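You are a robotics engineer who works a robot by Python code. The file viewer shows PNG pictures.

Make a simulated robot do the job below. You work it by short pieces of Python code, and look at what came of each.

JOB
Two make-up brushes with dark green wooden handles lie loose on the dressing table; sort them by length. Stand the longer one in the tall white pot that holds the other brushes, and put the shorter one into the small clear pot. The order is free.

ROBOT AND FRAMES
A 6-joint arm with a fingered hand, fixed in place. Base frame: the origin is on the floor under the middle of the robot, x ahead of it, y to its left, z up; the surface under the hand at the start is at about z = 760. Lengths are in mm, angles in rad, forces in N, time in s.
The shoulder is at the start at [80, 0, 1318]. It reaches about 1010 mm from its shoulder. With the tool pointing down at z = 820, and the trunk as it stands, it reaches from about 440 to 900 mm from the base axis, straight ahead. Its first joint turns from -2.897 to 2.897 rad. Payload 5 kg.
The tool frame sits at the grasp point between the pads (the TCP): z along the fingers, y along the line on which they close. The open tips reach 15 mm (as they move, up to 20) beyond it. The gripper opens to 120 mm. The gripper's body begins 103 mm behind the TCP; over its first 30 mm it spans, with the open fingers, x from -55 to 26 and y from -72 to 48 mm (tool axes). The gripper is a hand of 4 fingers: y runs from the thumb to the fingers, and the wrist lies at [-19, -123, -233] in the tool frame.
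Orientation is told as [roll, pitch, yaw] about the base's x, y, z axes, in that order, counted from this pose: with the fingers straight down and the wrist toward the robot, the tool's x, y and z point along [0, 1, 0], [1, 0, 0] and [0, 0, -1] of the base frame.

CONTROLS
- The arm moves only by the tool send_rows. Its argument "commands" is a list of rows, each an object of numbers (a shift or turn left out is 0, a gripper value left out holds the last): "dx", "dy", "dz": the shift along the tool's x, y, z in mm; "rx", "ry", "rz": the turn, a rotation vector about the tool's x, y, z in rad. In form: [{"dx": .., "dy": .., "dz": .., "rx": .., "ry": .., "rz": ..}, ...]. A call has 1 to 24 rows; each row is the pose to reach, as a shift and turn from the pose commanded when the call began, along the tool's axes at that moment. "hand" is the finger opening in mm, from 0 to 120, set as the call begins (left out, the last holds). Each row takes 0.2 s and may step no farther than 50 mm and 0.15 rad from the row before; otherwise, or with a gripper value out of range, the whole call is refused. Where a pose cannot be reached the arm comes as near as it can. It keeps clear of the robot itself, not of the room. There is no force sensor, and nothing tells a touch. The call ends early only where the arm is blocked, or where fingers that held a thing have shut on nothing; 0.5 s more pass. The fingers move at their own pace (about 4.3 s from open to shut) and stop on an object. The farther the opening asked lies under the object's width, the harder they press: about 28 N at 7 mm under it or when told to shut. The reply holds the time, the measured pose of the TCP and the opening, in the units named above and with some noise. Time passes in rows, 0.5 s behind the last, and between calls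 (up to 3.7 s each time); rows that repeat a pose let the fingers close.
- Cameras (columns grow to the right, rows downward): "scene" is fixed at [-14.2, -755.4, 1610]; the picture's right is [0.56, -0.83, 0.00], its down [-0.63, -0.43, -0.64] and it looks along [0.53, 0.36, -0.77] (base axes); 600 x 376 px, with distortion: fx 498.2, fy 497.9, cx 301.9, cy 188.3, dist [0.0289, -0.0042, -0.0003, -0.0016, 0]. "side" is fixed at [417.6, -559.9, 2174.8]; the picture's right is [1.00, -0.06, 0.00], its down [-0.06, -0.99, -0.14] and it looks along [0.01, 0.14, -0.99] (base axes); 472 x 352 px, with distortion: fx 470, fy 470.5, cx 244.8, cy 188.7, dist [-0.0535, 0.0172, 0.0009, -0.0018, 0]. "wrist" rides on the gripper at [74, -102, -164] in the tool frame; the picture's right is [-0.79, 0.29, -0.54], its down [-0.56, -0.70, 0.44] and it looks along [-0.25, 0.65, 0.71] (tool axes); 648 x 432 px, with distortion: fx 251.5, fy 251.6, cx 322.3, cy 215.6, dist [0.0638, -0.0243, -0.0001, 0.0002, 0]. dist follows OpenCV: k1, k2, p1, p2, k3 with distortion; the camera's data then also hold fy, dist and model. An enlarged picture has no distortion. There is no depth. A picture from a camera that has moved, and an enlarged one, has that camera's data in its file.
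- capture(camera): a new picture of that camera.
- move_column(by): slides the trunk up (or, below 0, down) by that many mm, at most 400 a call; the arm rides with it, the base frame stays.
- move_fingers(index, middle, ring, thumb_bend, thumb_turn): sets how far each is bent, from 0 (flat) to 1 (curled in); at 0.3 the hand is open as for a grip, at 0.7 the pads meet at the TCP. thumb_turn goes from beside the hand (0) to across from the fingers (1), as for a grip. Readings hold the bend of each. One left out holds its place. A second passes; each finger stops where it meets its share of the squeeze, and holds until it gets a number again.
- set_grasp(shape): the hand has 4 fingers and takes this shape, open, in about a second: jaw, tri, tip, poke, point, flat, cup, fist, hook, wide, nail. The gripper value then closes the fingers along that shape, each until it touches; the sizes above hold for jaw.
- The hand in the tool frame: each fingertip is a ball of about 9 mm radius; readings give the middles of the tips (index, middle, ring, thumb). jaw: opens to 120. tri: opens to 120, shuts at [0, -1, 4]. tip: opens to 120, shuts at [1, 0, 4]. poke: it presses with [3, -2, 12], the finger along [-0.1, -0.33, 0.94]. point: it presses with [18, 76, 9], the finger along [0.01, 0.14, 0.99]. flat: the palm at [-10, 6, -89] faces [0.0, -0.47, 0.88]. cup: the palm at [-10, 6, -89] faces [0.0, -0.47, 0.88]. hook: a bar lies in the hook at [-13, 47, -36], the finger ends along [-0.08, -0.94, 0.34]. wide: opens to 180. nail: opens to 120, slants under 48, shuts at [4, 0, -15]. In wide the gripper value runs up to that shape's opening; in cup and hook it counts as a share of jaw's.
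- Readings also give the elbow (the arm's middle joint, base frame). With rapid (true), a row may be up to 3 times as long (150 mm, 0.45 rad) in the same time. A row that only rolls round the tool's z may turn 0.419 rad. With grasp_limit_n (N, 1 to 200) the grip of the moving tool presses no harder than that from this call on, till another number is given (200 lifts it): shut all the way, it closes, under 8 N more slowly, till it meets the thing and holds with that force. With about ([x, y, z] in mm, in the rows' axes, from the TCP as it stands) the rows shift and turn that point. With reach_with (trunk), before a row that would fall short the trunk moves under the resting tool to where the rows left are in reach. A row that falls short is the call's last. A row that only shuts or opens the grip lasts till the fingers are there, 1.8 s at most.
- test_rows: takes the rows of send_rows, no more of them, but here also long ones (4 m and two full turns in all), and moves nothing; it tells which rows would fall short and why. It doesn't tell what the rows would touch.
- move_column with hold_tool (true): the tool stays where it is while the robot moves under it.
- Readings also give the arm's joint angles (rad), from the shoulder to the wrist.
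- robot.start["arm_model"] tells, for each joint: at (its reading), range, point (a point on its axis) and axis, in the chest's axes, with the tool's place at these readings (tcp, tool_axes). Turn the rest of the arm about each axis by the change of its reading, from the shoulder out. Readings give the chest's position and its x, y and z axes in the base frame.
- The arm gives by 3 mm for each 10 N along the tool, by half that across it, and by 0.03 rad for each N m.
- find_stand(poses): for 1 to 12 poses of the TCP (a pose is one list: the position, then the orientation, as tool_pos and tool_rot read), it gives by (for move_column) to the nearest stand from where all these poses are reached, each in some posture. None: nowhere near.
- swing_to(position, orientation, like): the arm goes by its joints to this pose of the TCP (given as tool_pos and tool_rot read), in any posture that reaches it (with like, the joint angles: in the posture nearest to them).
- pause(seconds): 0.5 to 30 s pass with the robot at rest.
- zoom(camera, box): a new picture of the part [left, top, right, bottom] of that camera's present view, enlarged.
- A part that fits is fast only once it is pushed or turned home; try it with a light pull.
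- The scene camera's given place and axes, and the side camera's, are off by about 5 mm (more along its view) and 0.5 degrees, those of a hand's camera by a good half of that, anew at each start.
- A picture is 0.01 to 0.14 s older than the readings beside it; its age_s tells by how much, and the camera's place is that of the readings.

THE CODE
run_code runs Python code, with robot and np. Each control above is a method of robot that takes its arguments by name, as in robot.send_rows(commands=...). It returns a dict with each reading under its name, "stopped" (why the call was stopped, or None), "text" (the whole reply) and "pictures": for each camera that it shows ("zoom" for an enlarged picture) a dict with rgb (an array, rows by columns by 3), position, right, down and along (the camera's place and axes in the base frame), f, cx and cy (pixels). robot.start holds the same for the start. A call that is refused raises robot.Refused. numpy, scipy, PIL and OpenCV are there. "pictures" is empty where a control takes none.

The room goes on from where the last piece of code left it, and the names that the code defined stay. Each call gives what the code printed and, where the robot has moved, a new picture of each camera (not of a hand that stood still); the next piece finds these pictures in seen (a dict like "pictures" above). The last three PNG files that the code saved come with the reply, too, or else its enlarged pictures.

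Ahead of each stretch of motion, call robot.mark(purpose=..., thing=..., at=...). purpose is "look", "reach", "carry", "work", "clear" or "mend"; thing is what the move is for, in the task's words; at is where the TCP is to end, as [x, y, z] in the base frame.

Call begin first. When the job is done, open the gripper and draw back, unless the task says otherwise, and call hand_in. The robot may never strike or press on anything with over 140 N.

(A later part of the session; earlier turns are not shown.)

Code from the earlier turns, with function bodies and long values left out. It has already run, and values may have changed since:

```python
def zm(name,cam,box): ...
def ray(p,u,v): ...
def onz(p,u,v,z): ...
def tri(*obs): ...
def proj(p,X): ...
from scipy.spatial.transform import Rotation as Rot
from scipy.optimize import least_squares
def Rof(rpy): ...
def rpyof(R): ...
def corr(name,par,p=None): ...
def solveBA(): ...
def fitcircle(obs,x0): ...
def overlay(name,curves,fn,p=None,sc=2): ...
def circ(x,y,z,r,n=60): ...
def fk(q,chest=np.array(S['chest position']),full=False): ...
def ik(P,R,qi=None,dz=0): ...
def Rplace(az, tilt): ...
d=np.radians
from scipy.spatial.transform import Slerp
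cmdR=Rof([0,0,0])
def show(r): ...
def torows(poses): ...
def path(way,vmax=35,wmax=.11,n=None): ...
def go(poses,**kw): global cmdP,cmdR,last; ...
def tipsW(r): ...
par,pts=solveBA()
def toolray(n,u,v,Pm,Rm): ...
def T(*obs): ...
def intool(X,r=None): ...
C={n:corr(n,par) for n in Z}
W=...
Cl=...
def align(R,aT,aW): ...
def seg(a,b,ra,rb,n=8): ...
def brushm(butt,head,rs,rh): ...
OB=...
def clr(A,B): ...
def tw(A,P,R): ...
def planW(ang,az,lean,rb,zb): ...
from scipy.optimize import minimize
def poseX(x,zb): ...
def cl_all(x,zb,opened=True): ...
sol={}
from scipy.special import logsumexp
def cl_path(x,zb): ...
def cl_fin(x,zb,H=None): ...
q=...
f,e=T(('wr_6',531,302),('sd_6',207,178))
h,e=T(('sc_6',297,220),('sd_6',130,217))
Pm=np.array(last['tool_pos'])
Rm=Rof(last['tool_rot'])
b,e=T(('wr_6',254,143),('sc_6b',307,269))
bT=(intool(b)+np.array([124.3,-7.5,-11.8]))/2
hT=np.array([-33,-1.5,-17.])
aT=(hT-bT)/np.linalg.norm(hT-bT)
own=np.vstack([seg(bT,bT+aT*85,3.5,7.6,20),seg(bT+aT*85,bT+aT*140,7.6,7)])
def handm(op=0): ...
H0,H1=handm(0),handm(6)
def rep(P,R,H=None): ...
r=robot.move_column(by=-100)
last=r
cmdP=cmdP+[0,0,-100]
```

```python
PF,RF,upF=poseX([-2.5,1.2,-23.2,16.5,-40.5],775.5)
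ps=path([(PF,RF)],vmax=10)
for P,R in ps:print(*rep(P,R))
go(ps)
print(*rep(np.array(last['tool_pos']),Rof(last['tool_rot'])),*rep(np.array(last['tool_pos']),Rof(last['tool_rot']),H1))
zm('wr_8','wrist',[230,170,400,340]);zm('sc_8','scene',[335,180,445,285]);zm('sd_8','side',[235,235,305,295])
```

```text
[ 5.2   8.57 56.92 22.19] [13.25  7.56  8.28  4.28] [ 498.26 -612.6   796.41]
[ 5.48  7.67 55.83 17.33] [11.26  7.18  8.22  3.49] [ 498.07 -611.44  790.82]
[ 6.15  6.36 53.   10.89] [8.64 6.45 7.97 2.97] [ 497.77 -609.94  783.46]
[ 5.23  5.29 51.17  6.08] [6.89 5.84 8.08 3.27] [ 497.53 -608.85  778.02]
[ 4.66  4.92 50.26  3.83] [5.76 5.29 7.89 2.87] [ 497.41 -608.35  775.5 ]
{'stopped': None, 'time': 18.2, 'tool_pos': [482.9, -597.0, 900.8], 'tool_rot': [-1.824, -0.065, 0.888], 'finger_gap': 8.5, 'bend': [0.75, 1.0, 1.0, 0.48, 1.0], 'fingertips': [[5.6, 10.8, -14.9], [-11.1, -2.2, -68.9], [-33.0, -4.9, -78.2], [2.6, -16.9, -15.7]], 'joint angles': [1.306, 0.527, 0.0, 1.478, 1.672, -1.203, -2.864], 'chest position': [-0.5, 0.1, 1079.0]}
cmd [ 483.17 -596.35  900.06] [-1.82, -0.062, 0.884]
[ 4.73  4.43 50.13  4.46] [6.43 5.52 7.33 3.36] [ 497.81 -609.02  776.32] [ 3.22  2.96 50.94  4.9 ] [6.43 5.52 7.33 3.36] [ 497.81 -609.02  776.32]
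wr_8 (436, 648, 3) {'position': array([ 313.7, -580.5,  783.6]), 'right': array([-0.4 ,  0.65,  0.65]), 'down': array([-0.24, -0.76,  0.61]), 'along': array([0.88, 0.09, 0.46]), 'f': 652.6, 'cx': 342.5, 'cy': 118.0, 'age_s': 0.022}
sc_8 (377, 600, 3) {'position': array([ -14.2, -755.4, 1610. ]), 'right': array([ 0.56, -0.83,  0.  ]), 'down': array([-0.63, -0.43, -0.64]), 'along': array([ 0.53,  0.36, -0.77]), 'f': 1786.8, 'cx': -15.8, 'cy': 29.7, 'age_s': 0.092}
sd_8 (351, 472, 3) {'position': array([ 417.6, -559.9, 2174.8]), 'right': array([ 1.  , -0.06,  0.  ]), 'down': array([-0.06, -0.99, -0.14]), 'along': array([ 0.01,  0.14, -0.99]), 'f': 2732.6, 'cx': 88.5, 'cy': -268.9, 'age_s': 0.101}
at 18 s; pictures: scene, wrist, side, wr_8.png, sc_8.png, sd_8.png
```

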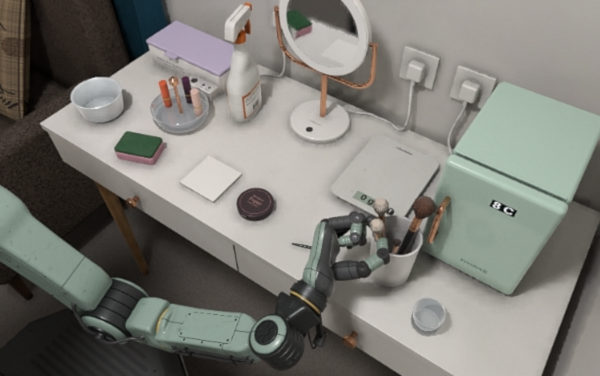

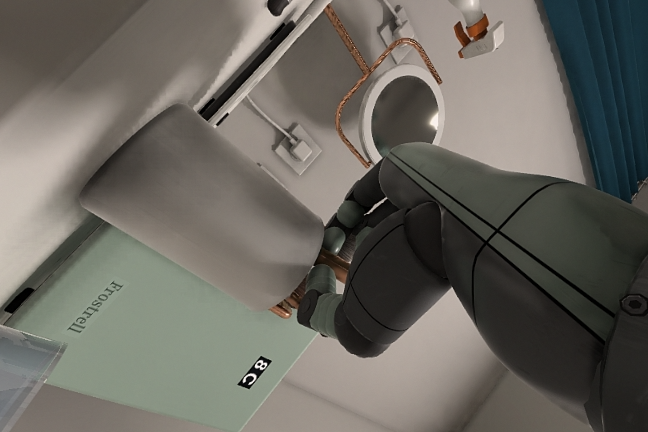

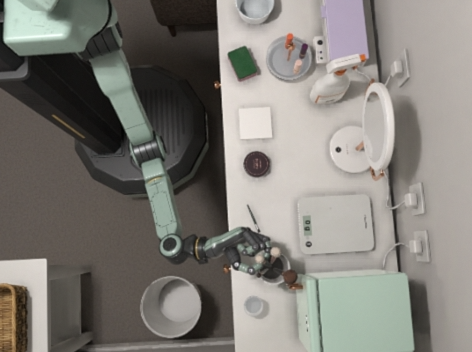

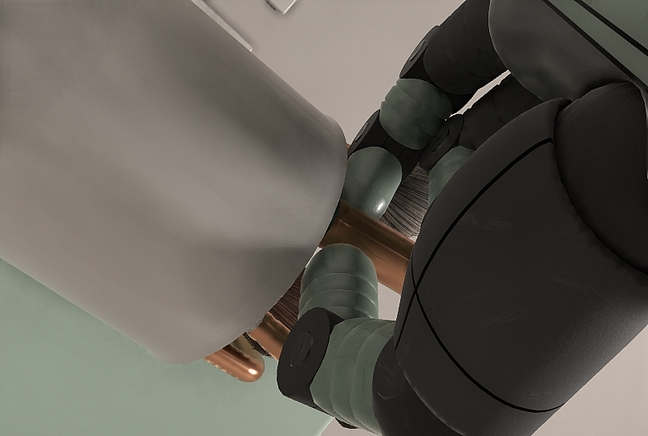

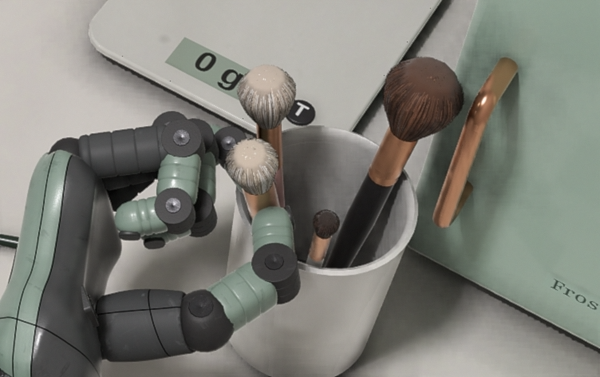

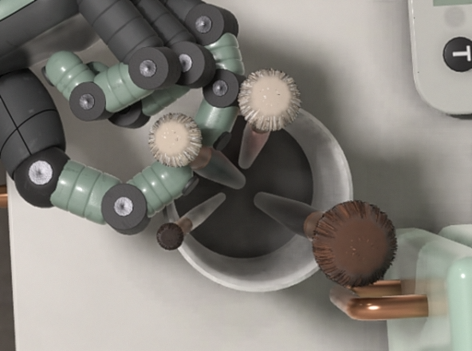

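```python
back=np.array([np.cos(d(139.5)),np.sin(d(139.5)),0])
robot.mark(purpose='clear',thing='longer make-up brush',at=(cmdP+back*50+[0,0,4]).tolist())
go([(cmdP,cmdR)],hand=25)
if last['finger_gap']>20:
    go(path([(cmdP+back*50+[0,0,2],cmdR)],vmax=20))
zm('wr_9','wrist',[200,140,420,360]);zm('sc_9','scene',[335,180,445,290]);zm('sd_9','side',[225,225,305,295])
```

```text
{'stopped': None, 'time': 19.7, 'tool_pos': [482.7, -597.0, 900.8], 'tool_rot': [-1.822, -0.065, 0.888], 'finger_gap': 26.0, 'bend': [0.72, 0.93, 0.96, 0.48, 1.0], 'fingertips': [[3.2, 21.6, -14.9], [-10.7, -3.9, -57.5], [-32.7, -8.4, -65.9], [3.1, -23.7, -16.4]], 'joint angles': [1.306, 0.527, 0.0, 1.478, 1.672, -1.203, -2.862], 'chest position': [-0.6, 0.2, 1079.0]}
cmd [ 483.17 -596.35  900.06] [-1.82, -0.062, 0.884]
{'stopped': None, 'time': 21.1, 'tool_pos': [443.9, -563.6, 900.4], 'tool_rot': [-1.821, -0.063, 0.883], 'finger_gap': 25.2, 'bend': [0.72, 0.93, 0.95, 0.48, 1.0], 'fingertips': [[3.2, 21.6, -14.9], [-10.9, -3.5, -56.2], [-32.7, -7.1, -65.2], [3.1, -23.7, -16.4]], 'joint angles': [1.36, 0.429, 0.0, 1.646, 1.665, -1.243, -2.782], 'chest position': [-0.6, 0.2, 1079.0]}
cmd [ 445.15 -563.87  902.06] [-1.82, -0.062, 0.884]
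wr_9 (436, 648, 3) {'position': array([ 274.5, -547.7,  783.3]), 'right': array([-0.4 ,  0.65,  0.65]), 'down': array([-0.24, -0.76,  0.61]), 'along': array([0.88, 0.08, 0.46]), 'f': 505.7, 'cx': 347.9, 'cy': 151.0, 'age_s': 0.047}
sc_9 (377, 600, 3) {'position': array([ -14.2, -755.4, 1610. ]), 'right': array([ 0.56, -0.83,  0.  ]), 'down': array([-0.63, -0.43, -0.64]), 'along': array([ 0.53,  0.36, -0.77]), 'f': 1706.3, 'cx': -1.5, 'cy': 28.4, 'age_s': 0.118}
sd_9 (351, 472, 3) {'position': array([ 417.6, -559.9, 2174.8]), 'right': array([ 1.  , -0.06,  0.  ]), 'down': array([-0.06, -0.99, -0.14]), 'along': array([ 0.01,  0.14, -0.99]), 'f': 2345.2, 'cx': 134.2, 'cy': -181.0, 'age_s': 0.06}
at 21 s; pictures: scene, wrist, side, wr_9.png, sc_9.png, sd_9.png
```

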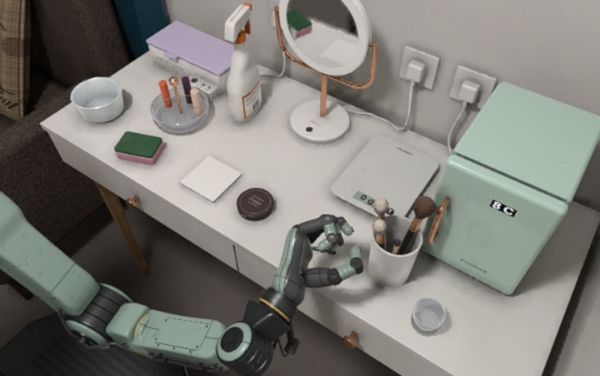

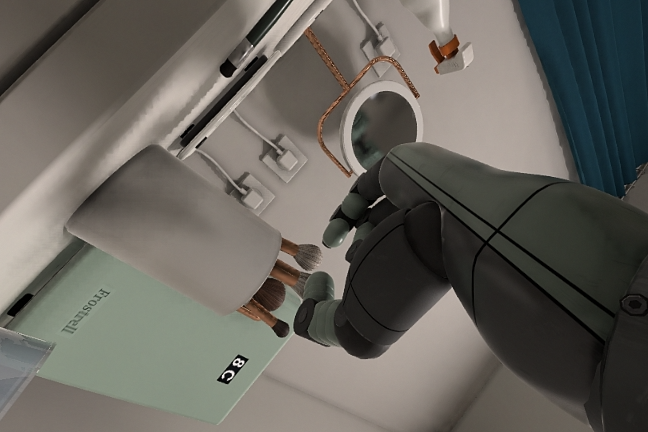

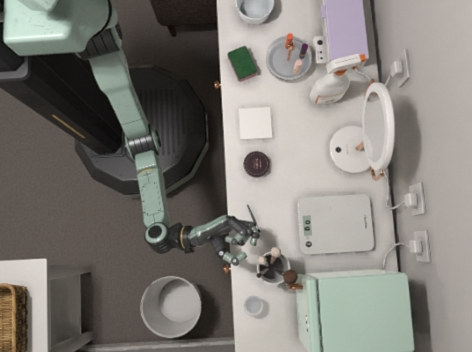

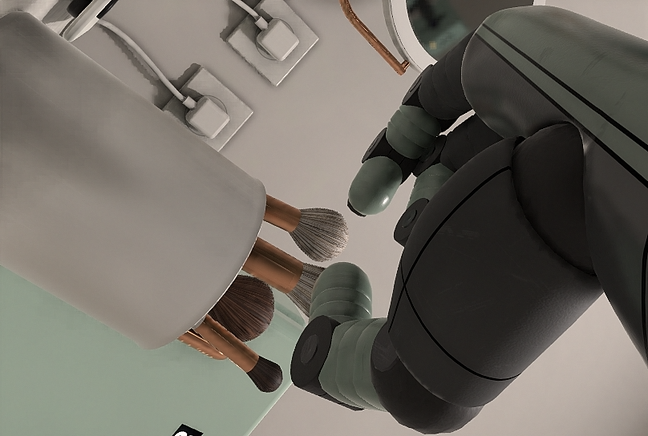

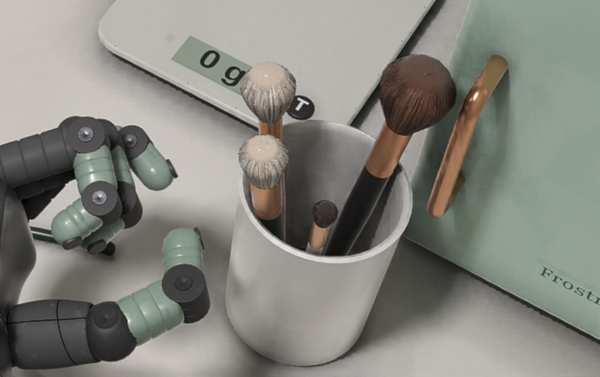

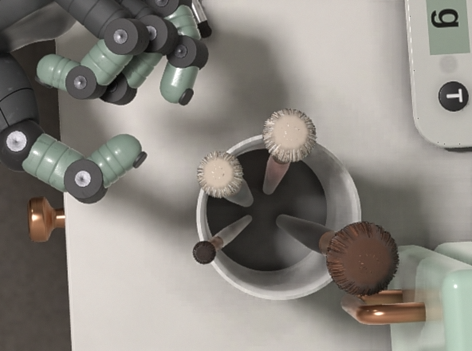

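```python
body=np.array([[x,y,z,17] for x in(-42,-14,12) for y,z in[(35,-92),(27,-108),(5,-122),(-20,-135),(-45,-145)]]+[[-19,-67,-159,42],[-19,-95,-196,50],[-19,-123,-233,55],[74,-102,-164,24],[40,-95,-175,18],[-13,40,-65,13],[-38,36,-65,13]],float)
def full(op): return np.vstack([handm(op),body])
OB['long']=brushm([492,-606,767],[471,-585,922],7,12)
OB['pot']=seg([W[0],W[1],775],[W[0],W[1],860],42,45)
rimC=np.c_[circ(Cl[0],Cl[1],Cl[2]-1,27.2,120),np.full(120,1.)]
ALL=np.vstack(list(OB.values()))
# floor of the clear pot
for zf in(762,763,764,765,766):
    X=np.array([onz(C['sc_clear'],u,v,zf) for u,v in[(188,174),(215,156),(255,150),(300,164),(335,193),(360,232),(365,255)]])
    s=least_squares(lambda c:np.hypot(X[:,0]-c[0],X[:,1]-c[1])-c[2],[440,-716,23]);print(zf,s.x)
sT=np.array([76,-2,-10.]);saT=np.array([-1,0,-.04]);saT/=np.linalg.norm(saT)
def poseC(az,roll,el=41,rb=19,zb=768,sT=sT,saT=saT):
    g=np.array([np.cos(d(az)),np.sin(d(az)),0]);up=g*np.cos(d(el))+[0,0,np.sin(d(el))]
    R=align(Rplace(d(az),d(90-el)),saT,up);R=Rot.from_rotvec(up*d(roll)).as_matrix()@R
    return np.array([Cl[0],Cl[1],zb])-g*rb-R@sT,R,up
q=last['joint angles']
for az in(-80,-70,-60,-50,-40,-30):
  for roll in(-20,-10,0,10,20):
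    P,R,up=poseC(az,roll);A=tw(full(3),P,R)
    print(az,roll,P,'clr',round(clr(A,ALL)),round(clr(A,rimC)),round((A[:,2]-A[:,3]).min()-760),[(ik(P,R,[1.3,.9,0,.8,.9,-1.3,-2.2],dz=dz)) for dz in(-170,)])
RS=Rof([0,0,.353])
for dz in(-160,-180,-200):print(dz,[ik(np.array([466,-491,z]),RS,dz=dz) for z in(753,790,820)])
print(clr(tw(full(5),np.array([466,-491,753]),RS),ALL),clr(tw(full(5),np.array([466,-491,800]),RS),ALL),clr(tw(full(5),np.array([466,-491,840]),RS),ALL))
```

```text
762 [ 438.49 -716.71   24.02]
763 [ 437.96 -716.76   23.99]
764 [ 437.43 -716.8    23.96]
765 [ 436.9  -716.84   23.93]
766 [ 436.37 -716.89   23.91]
-80 -20 [ 446.03 -762.57  807.8 ] clr 11 8 41 [(array([ 1.12,  0.98,  0.  ,  0.92,  0.12, -1.17, -1.39]), 0.0)]
-80 -10 [ 448.31 -762.34  807.61] clr 14 9 44 [(array([ 1.18,  0.96,  0.  ,  0.94,  0.36, -1.17, -1.53]), 0.0)]
-80 0 [ 450.55 -761.85  807.72] clr 19 10 46 [(array([ 1.24,  0.96,  0.  ,  0.89,  0.59, -1.17, -1.69]), 0.0)]
-80 10 [ 452.69 -761.11  808.14] clr 28 11 46 [(array([ 1.29,  1.  ,  0.  ,  0.76,  0.84, -1.17, -1.87]), 0.0)]
-80 20 [ 454.66 -760.14  808.83] clr 36 11 42 [(array([ 1.34,  1.11,  0.  ,  0.46,  1.09, -1.18, -2.14]), 0.0)]
-70 -20 [ 453.98 -760.91  807.8 ] clr 6 8 41 [(array([ 1.14,  0.99,  0.  ,  0.9 ,  0.26, -1.2 , -1.59]), 0.0)]
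-70 -10 [ 456.18 -760.28  807.61] clr 10 9 44 [(array([ 1.2 ,  1.  ,  0.  ,  0.84,  0.5 , -1.2 , -1.74]), 0.0)]
-70 0 [ 458.3  -759.41  807.72] clr 19 10 46 [(array([ 1.26,  1.05,  0.  ,  0.71,  0.72, -1.21, -1.91]), 0.0)]
-70 10 [ 460.28 -758.31  808.14] clr 28 11 46 [(array([ 1.31,  1.2 ,  0.  ,  0.33,  0.97, -1.18, -2.19]), 0.0)]
-70 20 [ 462.05 -757.02  808.83] clr 39 11 42 [(array([ 1.34,  1.23,  0.  ,  0.21,  1.14, -1.24, -2.36]), 20.5)]
-60 -20 [ 461.51 -757.89  807.8 ] clr 0 8 41 [(array([ 1.17,  1.02,  0.  ,  0.84,  0.4 , -1.23, -1.8 ]), 0.0)]
-60 -10 [ 463.57 -756.89  807.61] clr 8 9 44 [(array([ 1.23,  1.07,  0.  ,  0.7 ,  0.62, -1.24, -1.95]), 0.0)]
-60 0 [ 465.51 -755.66  807.72] clr 18 10 46 [(array([ 1.28,  1.24,  0.  ,  0.29,  0.85, -1.19, -2.22]), 0.0)]
-60 10 [ 467.27 -754.24  808.14] clr 29 11 46 [(array([ 1.31,  1.26,  0.  ,  0.21,  1.01, -1.25, -2.36]), 21.0)]
-60 20 [ 468.78 -752.66  808.83] clr 38 11 42 [(array([ 1.34,  1.24,  0.  ,  0.21,  1.13, -1.35, -2.43]), 45.3)]
-50 -20 [ 468.41 -753.61  807.8 ] clr -2 8 41 [(array([ 1.19,  1.06,  0.  ,  0.74,  0.51, -1.27, -2.  ]), 0.0)]
-50 -10 [ 470.27 -752.27  807.61] clr 8 9 44 [(array([ 1.24,  1.2 ,  0.  ,  0.43,  0.72, -1.24, -2.21]), 0.0)]
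-50 0 [ 471.96 -750.72  807.72] clr 19 10 46 [(array([ 1.28,  1.28,  0.  ,  0.21,  0.89, -1.26, -2.39]), 18.4)]
-50 10 [ 473.44 -749.01  808.14] clr 30 11 46 [(array([ 1.31,  1.27,  0.  ,  0.21,  1.01, -1.36, -2.45]), 43.0)]
-50 20 [ 474.66 -747.2   808.83] clr 33 11 42 [(array([ 1.34,  1.25,  0.  ,  0.21,  1.1 , -1.45, -2.5 ]), 69.6)]
-40 -20 [ 474.46 -748.2   807.8 ] clr -2 8 41 [(array([ 1.21,  1.14,  0.  ,  0.58,  0.61, -1.3 , -2.21]), 0.0)]
-40 -10 [ 476.05 -746.56  807.61] clr 8 9 44 [(array([ 1.25,  1.3 ,  0.  ,  0.21,  0.79, -1.26, -2.43]), 12.1)]
-40 0 [ 477.45 -744.74  807.72] clr 21 10 46 [(array([ 1.28,  1.29,  0.  ,  0.21,  0.9 , -1.36, -2.5 ]), 37.4)]
-40 10 [ 478.61 -742.8   808.14] clr 25 11 46 [(array([ 1.31,  1.27,  0.  ,  0.21,  0.99, -1.46, -2.55]), 64.5)]
-40 20 [ 479.5  -740.8   808.83] clr 30 11 42 [(array([ 1.33,  1.26,  0.  ,  0.21,  1.07, -1.55, -2.57]), 92.9)]
-30 -20 [ 479.47 -741.82  807.8 ] clr -1 8 41 [(array([ 1.22,  1.31,  0.  ,  0.21,  0.7 , -1.25, -2.5 ]), 2.0)]
-30 -10 [ 480.76 -739.92  807.61] clr 11 9 44 [(array([ 1.26,  1.3 ,  0.  ,  0.21,  0.8 , -1.36, -2.56]), 28.1)]
-30 0 [ 481.82 -737.89  807.72] clr 17 10 46 [(array([ 1.28,  1.29,  0.  ,  0.21,  0.89, -1.46, -2.61]), 56.1)]
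-30 10 [ 482.63 -735.78  808.14] clr 22 11 46 [(array([ 1.3 ,  1.28,  0.  ,  0.21,  0.96, -1.56, -2.64]), 85.2)]
-30 20 [ 483.15 -733.65  808.83] clr 28 11 42 [(array([ 1.32,  1.27,  0.  ,  0.21,  1.03, -1.65, -2.65]), 115.2)]
-160 [(array([ 1.1 ,  0.71,  0.  ,  1.31,  0.67, -1.86, -1.21]), 0.0), (array([ 1.1 ,  0.75,  0.  ,  1.35,  0.69, -1.92, -1.15]), 0.0), (array([ 1.1 ,  0.78,  0.  ,  1.38,  0.71, -1.97, -1.11]), 0.0)]
-180 [(array([ 1.1 ,  0.73,  0.  ,  1.33,  0.68, -1.89, -1.18]), 0.0), (array([ 1.1 ,  0.77,  0.  ,  1.37,  0.7 , -1.96, -1.12]), 0.0), (array([ 1.1 ,  0.81,  0.  ,  1.4 ,  0.72, -2.  , -1.08]), 0.0)]
-200 [(array([ 1.1 ,  0.75,  0.  ,  1.36,  0.69, -1.93, -1.15]), 0.0), (array([ 1.1 ,  0.79,  0.  ,  1.39,  0.71, -1.99, -1.09]), 0.0), (array([ 1.11,  0.83,  0.  ,  1.4 ,  0.73, -2.01, -1.06]), 7.3)]
20.211341070884657 12.143239941503104 17.911111276185515
at 21 s; pictures: none, as the robot has not moved
```

```python
zm('wr_9c','wrist',[0,300,110,432]);zm('wr_9s','wrist',[200,0,310,90])
overlay('wr_9c',[circ(*Cl),circ(Cl[0],Cl[1],760,26)],'o1.png',p=corr('wr_9c',par),sc=1)
sdir=(pts['sb']-pts['sf1']);sdir[2]=0;sdir/=np.linalg.norm(sdir);yawS=np.arctan2(-sdir[0],sdir[1]);RS=Rof([0,0,yawS])
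G=pts['sb']-sdir*71;PS=G-RS@[4,-1,0];PS[2]=753.5;print(yawS,PS)
PH=PS+sdir*10+[0,0,40]
sl=Slerp([0,1],Rot.from_matrix([cmdR,RS]))
ps=path([([440,-500,860],sl(.6).as_matrix()),(PH,RS)],wmax=.125)
q=ik(cmdP,cmdR,last['joint angles'],dz=-173);print(q);q=q[0]
for P,R in ps:
    q,e=ik(P,R,q,dz=-173);A=tw(full(5),P,R);print(P,round(clr(A,ALL)),round((A[:,2]-A[:,3]).min()-760),P+R@[74,-102,-164],q,e)
```

```text
wr_9c (436, 648, 3) {'position': array([ 274.5, -547.7,  783.3]), 'right': array([-0.4 ,  0.65,  0.65]), 'down': array([-0.24, -0.76,  0.61]), 'along': array([0.88, 0.08, 0.46]), 'f': 834.1, 'cx': 1065.6, 'cy': -269.2, 'age_s': 0.047}
wr_9s (436, 648, 3) {'position': array([ 274.5, -547.7,  783.3]), 'right': array([-0.4 ,  0.65,  0.65]), 'down': array([-0.24, -0.76,  0.61]), 'along': array([0.88, 0.08, 0.46]), 'f': 1273.8, 'cx': 656.6, 'cy': 1057.0, 'age_s': 0.047}
0.3511890345507515 [ 466.55 -490.08  753.5 ]
(array([ 1.36,  0.39,  0.  ,  1.52,  1.72, -1.26, -2.96]), 0.0)
[ 444.58 -560.64  901.7 ] 38 4 [ 272.87 -539.55  788.37] [ 1.36  0.37  0.    1.56  1.68 -1.25 -2.89] 0.0
[ 443.51 -553.9   900.45] 43 14 [ 266.38 -522.26  798.47] [ 1.35  0.36  0.    1.64  1.59 -1.24 -2.74] 0.0
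[ 442.35 -545.29  897.86] 49 29 [ 259.27 -500.81  812.56] [ 1.35  0.34  0.    1.73  1.47 -1.25 -2.54] 0.0
[ 441.48 -537.15  894.32] 56 43 [ 253.95 -481.41  827.23] [ 1.34  0.34  0.    1.81  1.35 -1.27 -2.35] 0.0
[ 440.86 -529.53  889.95] 61 58 [ 250.46 -464.27  842.35] [ 1.33  0.35  0.    1.86  1.25 -1.32 -2.18] 0.0
[ 440.44 -522.43  884.89] 66 74 [ 248.8  -449.54  857.75] [ 1.31  0.36  0.    1.9   1.15 -1.38 -2.02] 0.0
[ 440.19 -515.91  879.25] 71 89 [ 248.94 -437.39  873.24] [ 1.29  0.39  0.    1.93  1.07 -1.45 -1.87] 0.0
[ 440.06 -509.99  873.16] 75 105 [ 250.84 -427.93  888.65] [ 1.27  0.42  0.    1.94  1.   -1.53 -1.74] 0.0
[ 440.01 -504.71  866.74] 73 102 [ 254.43 -421.23  903.76] [ 1.25  0.45  0.    1.93  0.95 -1.61 -1.62] 0.0
[ 440.   -500.09  860.13] 69 97 [ 259.61 -417.36  918.39] [ 1.23  0.49  0.    1.9   0.9  -1.69 -1.52] 0.0
[ 440.87 -495.93  852.56] 65 91 [ 267.15 -416.11  931.45] [ 1.21  0.53  0.    1.87  0.86 -1.76 -1.42] 0.0
[ 443.34 -492.07  843.29] 62 83 [ 277.65 -417.24  941.9 ] [ 1.19  0.57  0.    1.81  0.82 -1.82 -1.34] 0.0
[ 447.08 -488.55  832.6 ] 58 74 [ 290.68 -420.76  949.72] [ 1.17  0.61  0.    1.74  0.79 -1.87 -1.27] 0.0
[ 451.75 -485.47  820.77] 47 64 [ 305.75 -426.63  954.93] [ 1.14  0.65  0.    1.65  0.76 -1.91 -1.21] 0.0
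[ 457.02 -482.88  808.09] 37 53 [ 322.39 -434.79  957.55] [ 1.12  0.69  0.    1.55  0.73 -1.95 -1.16] 0.0
[ 461.17 -481.31  798.2 ] 28 44 [ 335.58 -442.35  957.84] [ 1.11  0.73  0.    1.46  0.71 -1.96 -1.12] 0.0
[ 463.11 -480.69  793.5 ] 23 39 [ 341.88 -446.3   957.5 ] [ 1.1   0.74  0.    1.42  0.7  -1.97 -1.11] 0.0
at 21 s; pictures: wr_9c.png, wr_9s.png, o1.png
```

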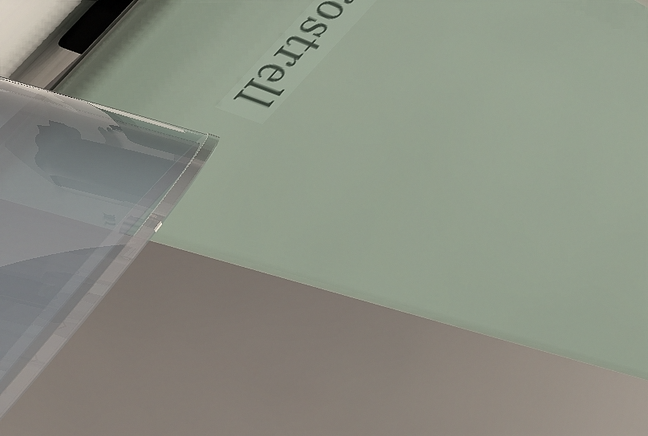

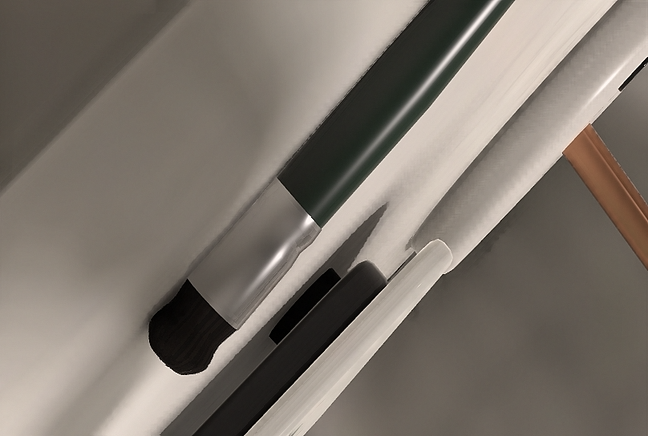

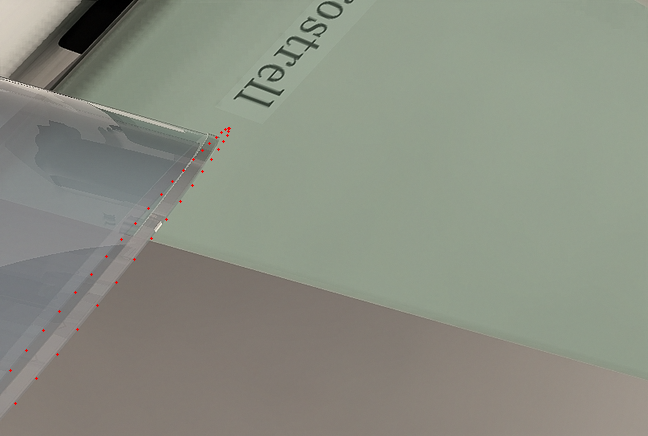

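```python
print(T(('wr_9s',299,203),('sd_short',243,229),('sc_short',367,212)),T(('wr_9s',212,304),('sd_short',260,268),('sc_short',435,226)))
robot.mark(purpose='reach',thing='shorter make-up brush',at=PS.tolist())
r=robot.move_column(by=60,hold_tool=True);show(r);last=r
t=robot.test_rows(commands=torows(ps));print(t['text'])
if 'every row is in reach' in t['text'] and not r['stopped']:
    go(ps,hand=19)
zm('wr_10','wrist',[200,190,380,340]);zm('sc_10','scene',[260,190,370,275])
t10=tipsW(last);print(t10)
```

```text
(array([ 462.39, -481.44,  762.53]), [1.2, 0.4, 0.8]) (array([ 468.08, -497.04,  762.74]), [1.4, 0.7, 0.7])
{'stopped': None, 'time': 22.6, 'tool_pos': [444.4, -563.6, 900.0], 'tool_rot': [-1.821, -0.063, 0.885], 'finger_gap': 25.2, 'bend': [0.72, 0.93, 0.95, 0.48, 1.0], 'fingertips': [[3.2, 21.6, -14.9], [-10.9, -3.5, -56.2], [-32.7, -7.1, -65.2], [3.1, -23.7, -16.4]], 'joint angles': [1.36, 0.386, 0.0, 1.536, 1.717, -1.262, -2.946], 'chest position': [-0.1, -0.4, 1136.7]}
every row is in reach
fingertips at the last pose, as now bent (base frame): [[481.0, -468.0, 808.0], [462.0, -491.0, 849.0], [466.0, -513.0, 858.0], [440.0, -485.0, 809.0]]
{'stopped': None, 'time': 26.3, 'tool_pos': [461.7, -480.7, 793.5], 'tool_rot': [0.002, 0.004, 0.354], 'finger_gap': 19.6, 'bend': [0.72, 0.93, 0.95, 0.48, 1.0], 'fingertips': [[4.1, 18.8, -14.0], [-11.7, -3.6, -56.0], [-33.3, -8.0, -65.7], [2.3, -20.6, -16.3]], 'joint angles': [1.103, 0.747, 0.0, 1.433, 0.707, -1.984, -1.094], 'chest position': [-0.0, -0.5, 1136.6]}
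cmd [ 463.11 -480.69  793.5 ] [0.0, 0.0, 0.351]
wr_10 (436, 648, 3) {'position': array([ 340.7, -446.5,  957.5]), 'right': array([ 0.55, -0.64,  0.54]), 'down': array([-0.47, -0.77, -0.44]), 'along': array([ 0.7 , -0.01, -0.72]), 'f': 740.9, 'cx': 416.9, 'cy': 75.1, 'age_s': 0.033}
sc_10 (377, 600, 3) {'position': array([ -14.2, -755.4, 1610. ]), 'right': array([ 0.56, -0.83,  0.  ]), 'down': array([-0.63, -0.43, -0.64]), 'along': array([ 0.53,  0.36, -0.77]), 'f': 2206.8, 'cx': 241.8, 'cy': -7.5, 'age_s': 0.103}
[[ 477.98 -470.34  807.43]
 [ 462.63 -492.95  849.49]
 [ 466.03 -514.74  859.16]
 [ 441.65 -485.69  809.89]]
at 26 s; pictures: scene, wrist, side, wr_10.png, sc_10.png
```

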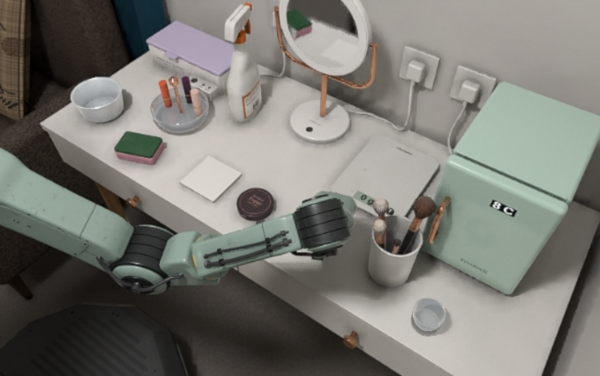

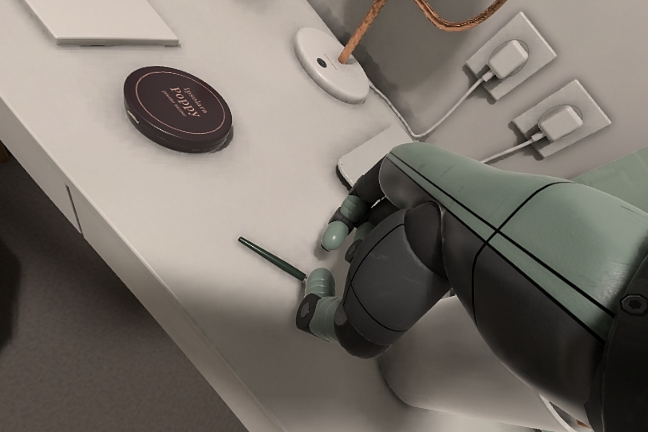

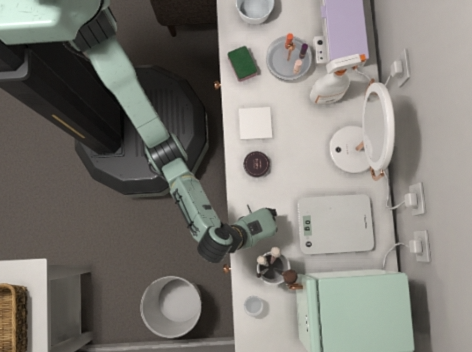

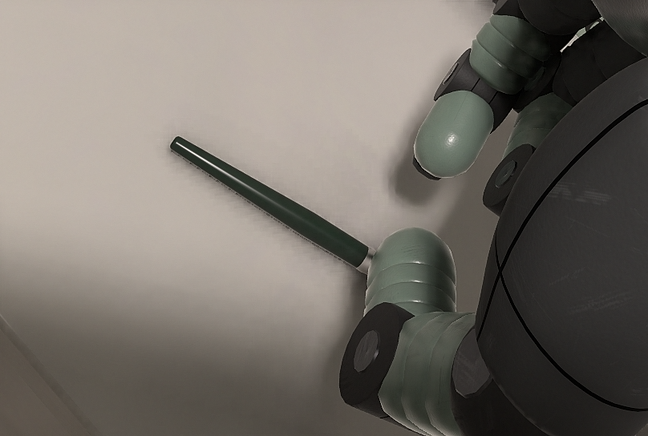

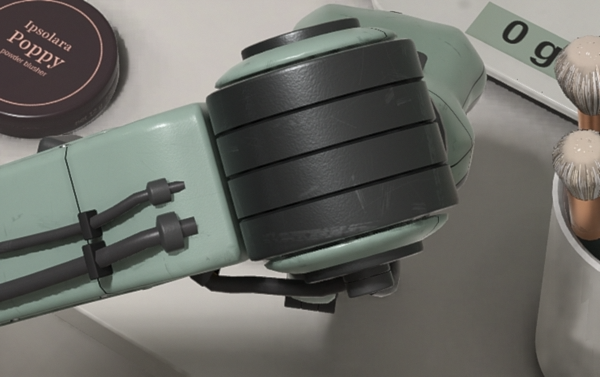

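```python
c=corr('wr_10',par)
print(proj(c,[pts['sb'],pts['sf0']]),proj(c,t10))
print(T(('wr_10',173,142),('sd_short',176.5,75),('sc_short',107,157)),T(('wr_10',363,257),('sd_short',243,229),('sc_short',367,212),('wr_9s',299,203)))
print(onz(c,173,142,762),onz(c,363,257,763))
o,d1=ray(c,369,247);o,d2=ray(c,357,267);print('dia',np.linalg.norm(d1-d2)*np.linalg.norm(pts['sf0']-o))
```

```text
[[178.13 140.35]
 [364.98 255.  ]] [[453.69 146.47]
 [593.97 191.98]
 [696.88 246.11]
 [422.93 273.2 ]]
(array([ 439.78, -419.6 ,  761.17]), [0.7, 0.5, 0.6]) (array([ 462.25, -481.35,  762.34]), [0.6, 0.3, 0.8, 1.3])
[ 438.57 -419.5   762.  ] [ 461.26 -480.93  763.  ]
dia 6.863720898721773
at 26 s; pictures: none, as the robot has not moved
```

```python
PS2=PS+sdir*1.0+[-.3,0,0];PS2[2]=752.2
go(path([(PS2+[0,0,12],RS),(PS2,RS)],vmax=14))
print(tipsW(last),intool(np.array([462,-481.2,762.5])),intool(np.array([439.3,-419.6,761.5])))
zm('wr_11','wrist',[270,215,400,330])
```

```text
{'stopped': None, 'time': 27.8, 'tool_pos': [464.8, -488.4, 752.8], 'tool_rot': [-0.004, 0.0, 0.35], 'finger_gap': 20.2, 'bend': [0.73, 0.93, 0.95, 0.48, 1.0], 'fingertips': [[3.8, 19.6, -14.7], [-11.7, -3.6, -56.0], [-33.3, -8.0, -65.7], [2.3, -20.6, -16.3]], 'joint angles': [1.103, 0.721, 0.0, 1.354, 0.682, -1.899, -1.171], 'chest position': [-0.5, 0.1, 1136.7]}
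cmd [ 465.91 -489.14  752.2 ] [0.0, 0.0, 0.351]
[[ 481.89 -478.05  767.48]
 [ 465.35 -500.41  808.85]
 [ 468.61 -522.18  818.63]
 [ 444.64 -493.24  769.09]] [ 7.68 -0.16 -9.73] [73.34 -0.36 -8.99]
wr_11 (436, 648, 3) {'position': array([ 345. , -452.5,  917.3]), 'right': array([ 0.54, -0.64,  0.54]), 'down': array([-0.47, -0.77, -0.44]), 'along': array([ 0.7 , -0.01, -0.71]), 'f': 965.4, 'cx': 275.8, 'cy': 2.3, 'age_s': 0.045}
at 28 s; pictures: scene, wrist, side, wr_11.png
```

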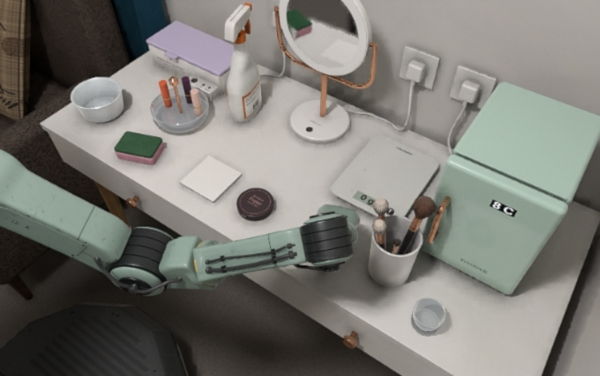

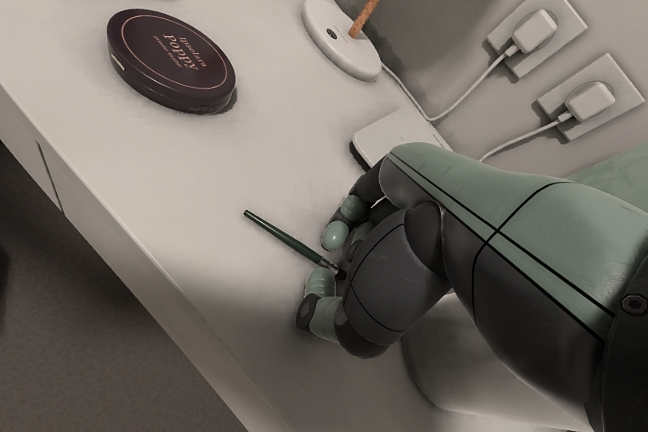

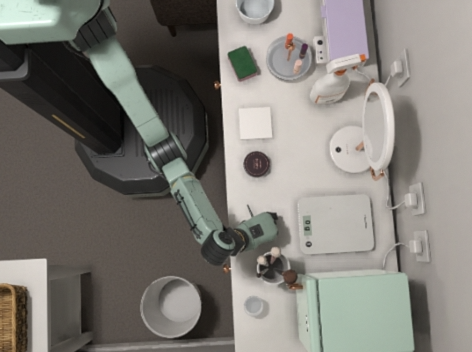

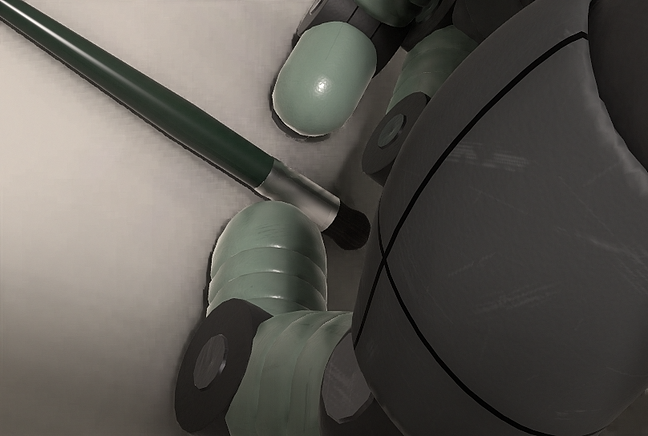

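```python
go([(cmdP+[0,0,-1.5],RS)])
go([(cmdP,cmdR)],hand=0,grasp_limit_n=5)
print(tipsW(last))
zm('wr_12','wrist',[230,190,400,330])
```

```text
{'stopped': None, 'time': 28.1, 'tool_pos': [464.7, -488.6, 752.6], 'tool_rot': [-0.004, 0.0, 0.35], 'finger_gap': 20.3, 'bend': [0.73, 0.93, 0.95, 0.48, 1.0], 'fingertips': [[3.8, 19.6, -14.7], [-11.7, -3.6, -56.0], [-33.3, -8.0, -65.7], [2.3, -20.6, -16.3]], 'joint angles': [1.103, 0.721, 0.0, 1.353, 0.682, -1.897, -1.171], 'chest position': [-0.4, 1.1, 1136.6]}
cmd [ 465.91 -489.14  750.7 ] [0.0, 0.0, 0.351]
{'stopped': None, 'time': 29.8, 'tool_pos': [465.6, -489.2, 752.9], 'tool_rot': [-0.005, 0.0, 0.349], 'finger_gap': 3.6, 'bend': [0.75, 0.96, 0.98, 0.49, 1.0], 'fingertips': [[6.0, 9.2, -15.3], [-10.4, -5.4, -60.8], [-32.8, -8.7, -71.0], [3.2, -12.7, -16.6]], 'joint angles': [1.103, 0.721, 0.0, 1.353, 0.682, -1.897, -1.171], 'chest position': [-0.3, 0.8, 1136.5]}
cmd [ 465.91 -489.14  750.7 ] [0.0, 0.0, 0.351]
[[ 472.17 -480.34  768.17]
 [ 463.98 -500.53  813.75]
 [ 468.52 -522.66  824.06]
 [ 452.54 -490.46  769.48]]
wr_12 (436, 648, 3) {'position': array([ 344.2, -454.4,  917.7]), 'right': array([ 0.54, -0.64,  0.55]), 'down': array([-0.46, -0.77, -0.44]), 'along': array([ 0.7 , -0.02, -0.71]), 'f': 792.0, 'cx': 346.6, 'cy': 80.3, 'age_s': 0.023}
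at 30 s; pictures: scene, wrist, side, wr_12.png
```

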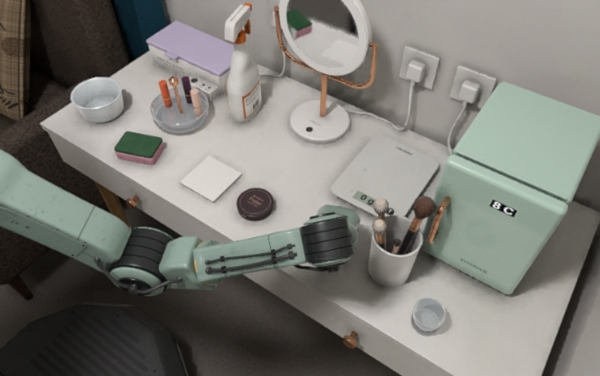

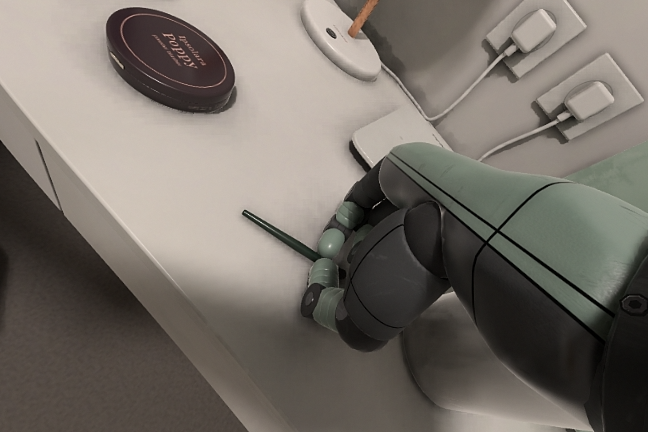

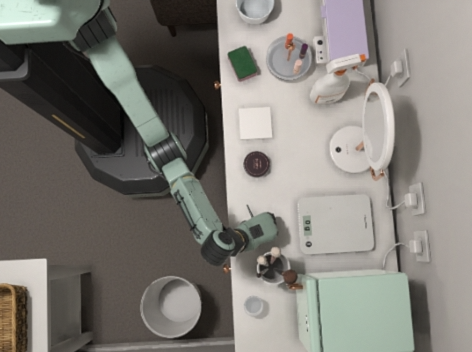

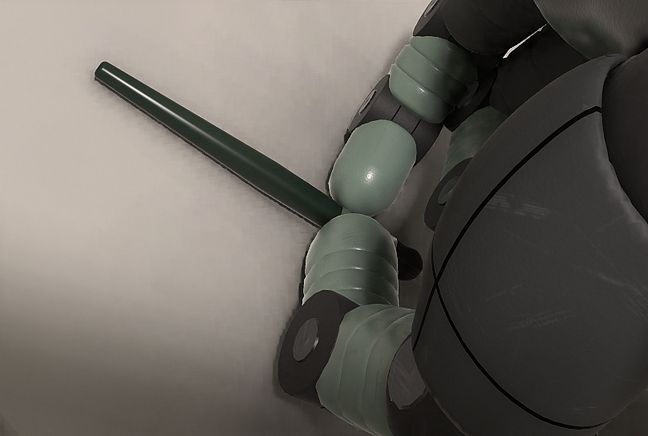

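```python
robot.mark(purpose='carry',thing='shorter make-up brush',at=[448,-760,806])
go([(cmdP+[0,0,z],RS) for z in(6,14,22,30)])
print(tipsW(last))
zm('wr_13','wrist',[230,190,400,330]);zm('sd_13','side',[220,190,300,260])
```

```text
{'stopped': None, 'time': 31.0, 'tool_pos': [463.5, -486.8, 780.0], 'tool_rot': [-0.003, 0.004, 0.35], 'finger_gap': 2.1, 'bend': [0.75, 1.0, 1.0, 0.5, 1.0], 'fingertips': [[6.0, 9.2, -15.3], [-10.3, -3.1, -66.9], [-33.3, -5.6, -75.9], [3.2, -12.7, -16.6]], 'joint angles': [1.103, 0.747, 0.0, 1.388, 0.693, -1.946, -1.131], 'chest position': [-1.2, -0.6, 1137.0]}
cmd [ 465.91 -489.14  780.7 ] [0.0, 0.0, 0.351]
[[ 470.13 -477.95  795.25]
 [ 464.3  -497.26  846.94]
 [ 469.87 -519.68  856.02]
 [ 450.52 -488.08  796.64]]
wr_13 (436, 648, 3) {'position': array([ 342.7, -453. ,  944.6]), 'right': array([ 0.54, -0.64,  0.54]), 'down': array([-0.46, -0.77, -0.44]), 'along': array([ 0.7 , -0.01, -0.71]), 'f': 792.0, 'cx': 346.6, 'cy': 80.3, 'age_s': 0.02}
sd_13 (351, 472, 3) {'position': array([ 417.6, -559.9, 2174.8]), 'right': array([ 1.  , -0.06,  0.  ]), 'down': array([-0.06, -0.99, -0.14]), 'along': array([ 0.01,  0.14, -0.99]), 'f': 2354.0, 'cx': 159.4, 'cy': -6.7, 'age_s': 0.065}
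at 31 s; pictures: scene, wrist, side, wr_13.png, sd_13.png
```

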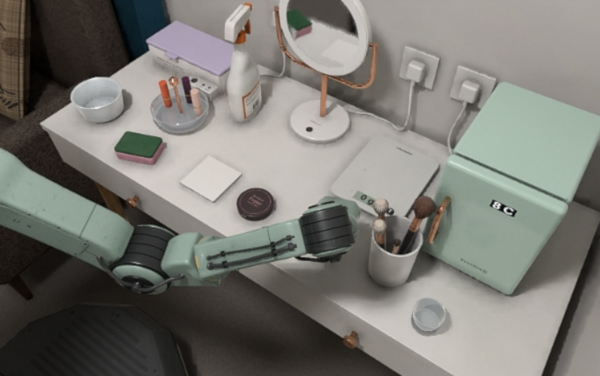

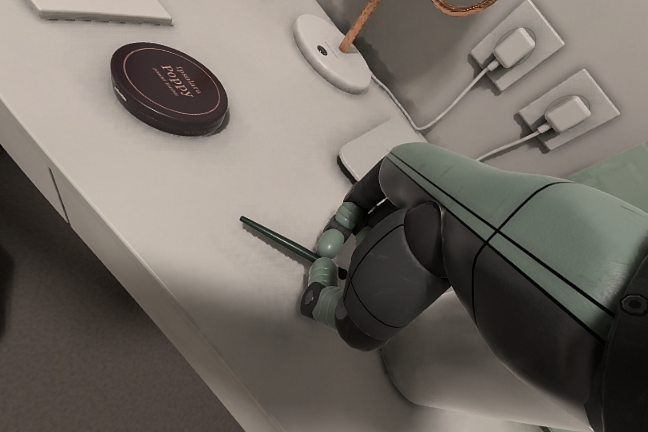

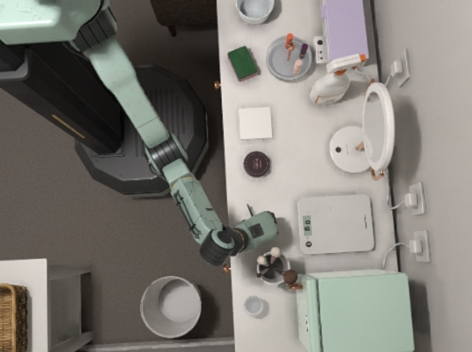

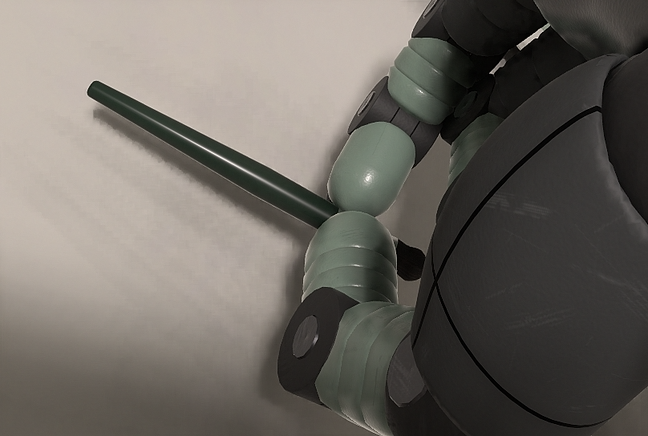

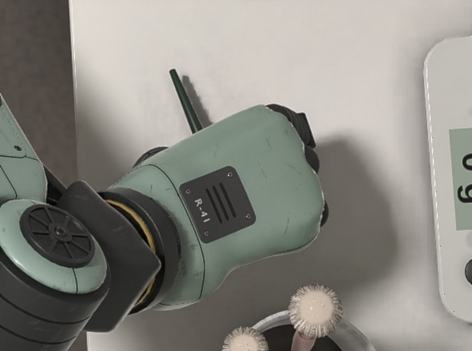

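```python
b,e=T(('wr_13',91,88),('sd_13',172,69.5));sT=intool(b);print(b,e,sT)
Pm=np.array(last['tool_pos']);Rm=Rof(last['tool_rot'])
o,dd=toolray('wr_13',322,211,Pm,Rm);mT=o+dd*(-10.5-o[2])/dd[2];print(mT)
o,dd=toolray('wr_13',423,270,Pm,Rm)
for z in(-10,-12,-14):
    X=o+dd*(z-o[2])/dd[2];print(X,np.linalg.norm(X-sT))
saT=(mT-sT)/np.linalg.norm(mT-sT);print(saT)
Cl[:2]=[439.3,-716.9];rimC=np.c_[circ(Cl[0],Cl[1],Cl[2]-1,27.2,120),np.full(120,1.)]
PC,RC,upC=poseC(-80,3,el=42,rb=15,zb=818,sT=sT,saT=saT)
_,RM,_=poseC(-62,3,el=38,sT=sT,saT=saT)
ps=path([([415,-535,830],Slerp([0,1],Rot.from_matrix([RS,RM]))(.55).as_matrix()),([396,-625,856],RM),([408,-715,PC[2]],Slerp([0,1],Rot.from_matrix([RM,RC]))(.55).as_matrix()),(PC,RC)],vmax=32,wmax=.1)
ownS=seg(sT,sT+saT*92,2.2,3.6,30)
q=last['joint angles']
for P,R in ps:
    q,e=ik(P,R,q,dz=-180);A=tw(full(0),P,R);print(P,round(clr(A,ALL)),round(clr(tw(ownS,P,R),np.vstack([ALL,rimC]))),P+R@sT,q,e)
print(robot.test_rows(commands=torows(ps))['text'])
```

```text
[ 439.49 -419.07  775.89] [0.4, 0.4] [71.87  0.68  3.89]
[ 11.8   -1.96 -10.5 ]
[-19.93   0.24 -10.  ] 92.84568382565949
[-18.71  -1.11 -12.  ] 91.98464810077586
[-17.5   -2.46 -14.  ] 91.19549878929436
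[-0.97 -0.04 -0.23]
[ 457.75 -493.15  788.2 ] 21 60 [ 432.73 -425.95  781.99] [ 1.12  0.75  0.    1.41  0.71 -1.96 -1.15] 0.0
[ 441.46 -503.56  803.29] 23 59 [ 414.64 -437.68  792.3 ] [ 1.15  0.75  0.    1.46  0.73 -1.98 -1.21] 0.0
[ 423.75 -520.67  820.4 ] 25 57 [ 395.   -456.86  803.6 ] [ 1.19  0.76  0.    1.5   0.75 -1.99 -1.28] 0.0
[ 412.59 -540.81  833.03] 21 53 [ 382.37 -479.26  811.14] [ 1.23  0.78  0.    1.49  0.77 -1.98 -1.36] 0.0
[ 404.25 -566.86  844.16] 12 50 [ 372.68 -508.03  817.27] [ 1.26  0.81  0.    1.45  0.79 -1.95 -1.46] 0.0
[ 398.18 -596.87  852.8 ] 14 51 [ 365.69 -540.68  821.68] [ 1.29  0.85  0.    1.37  0.8  -1.91 -1.57] 0.0
[ 396.01 -626.82  856.  ] 11 57 [ 363.44 -572.1   822.44] [ 1.31  0.91  0.    1.25  0.8  -1.86 -1.65] 0.0
[ 397.71 -657.15  855.95] 14 67 [ 367.19 -601.88  821.39] [ 1.32  0.96  0.    1.13  0.77 -1.78 -1.7 ] 0.0
[ 401.97 -687.82  855.88] 20 66 [ 375.43 -630.91  820.68] [ 1.32  1.02  0.    1.01  0.74 -1.69 -1.7 ] 0.0
[ 408.12 -715.44  855.83] 25 49 [ 385.81 -657.18  819.93] [ 1.31  1.07  0.    0.89  0.71 -1.58 -1.7 ] 0.0
[ 423.07 -739.09  855.83] 33 28 [ 404.7  -680.01  819.04] [ 1.3   1.13  0.    0.76  0.68 -1.47 -1.7 ] 0.0
[ 441.11 -754.97  855.83] 45 17 [ 425.92 -695.43  818.34] [ 1.27  1.19  0.    0.63  0.66 -1.36 -1.69] 0.0
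[ 450.35 -761.82  855.83] 50 20 [ 436.7  -702.13  818.  ] [ 1.26  1.22  0.    0.56  0.65 -1.3  -1.69] 0.0
every row is in reach
fingertips at the last pose, as now bent (base frame): [[455.0, -747.0, 866.0], [440.0, -740.0, 919.0], [441.0, -755.0, 938.0], [435.0, -753.0, 868.0]]
at 31 s; pictures: scene, wrist, side
```

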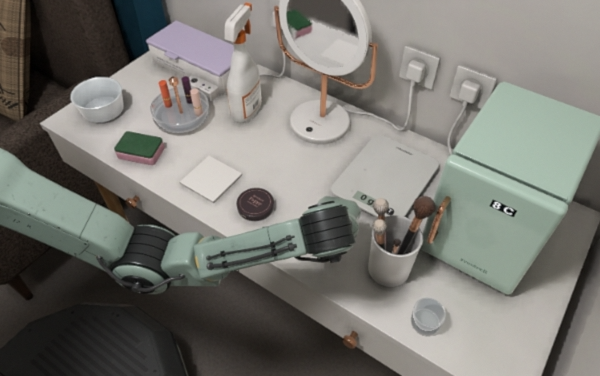

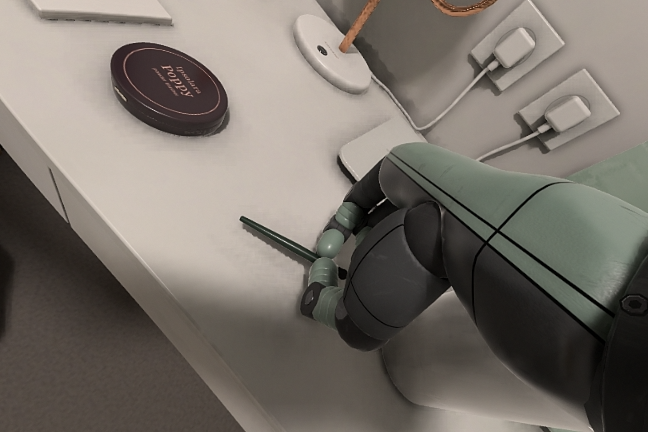

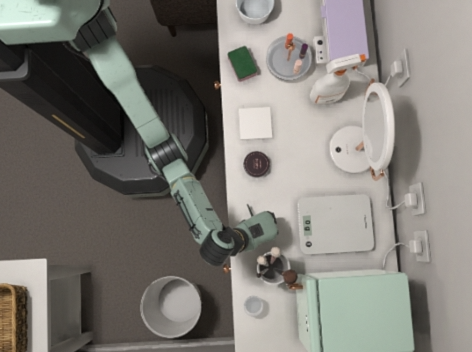

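```python
zm('wr_14','wrist',[230,190,400,330]);zm('wr_14b','wrist',[290,225,360,290])
r=robot.capture(camera='scene');print(r['text'])
```

```text
wr_14 (436, 648, 3) {'position': array([ 342.7, -453. ,  944.6]), 'right': array([ 0.54, -0.64,  0.54]), 'down': array([-0.46, -0.77, -0.44]), 'along': array([ 0.7 , -0.01, -0.71]), 'f': 792.0, 'cx': 346.6, 'cy': 80.3, 'age_s': 0.02}
wr_14b (436, 648, 3) {'position': array([ 342.7, -453. ,  944.6]), 'right': array([ 0.54, -0.64,  0.54]), 'down': array([-0.46, -0.77, -0.44]), 'along': array([ 0.7 , -0.01, -0.71]), 'f': 1698.9, 'cx': 305.9, 'cy': -63.5, 'age_s': 0.02}
taken
at 31 s; pictures: wr_14.png, wr_14b.png
```

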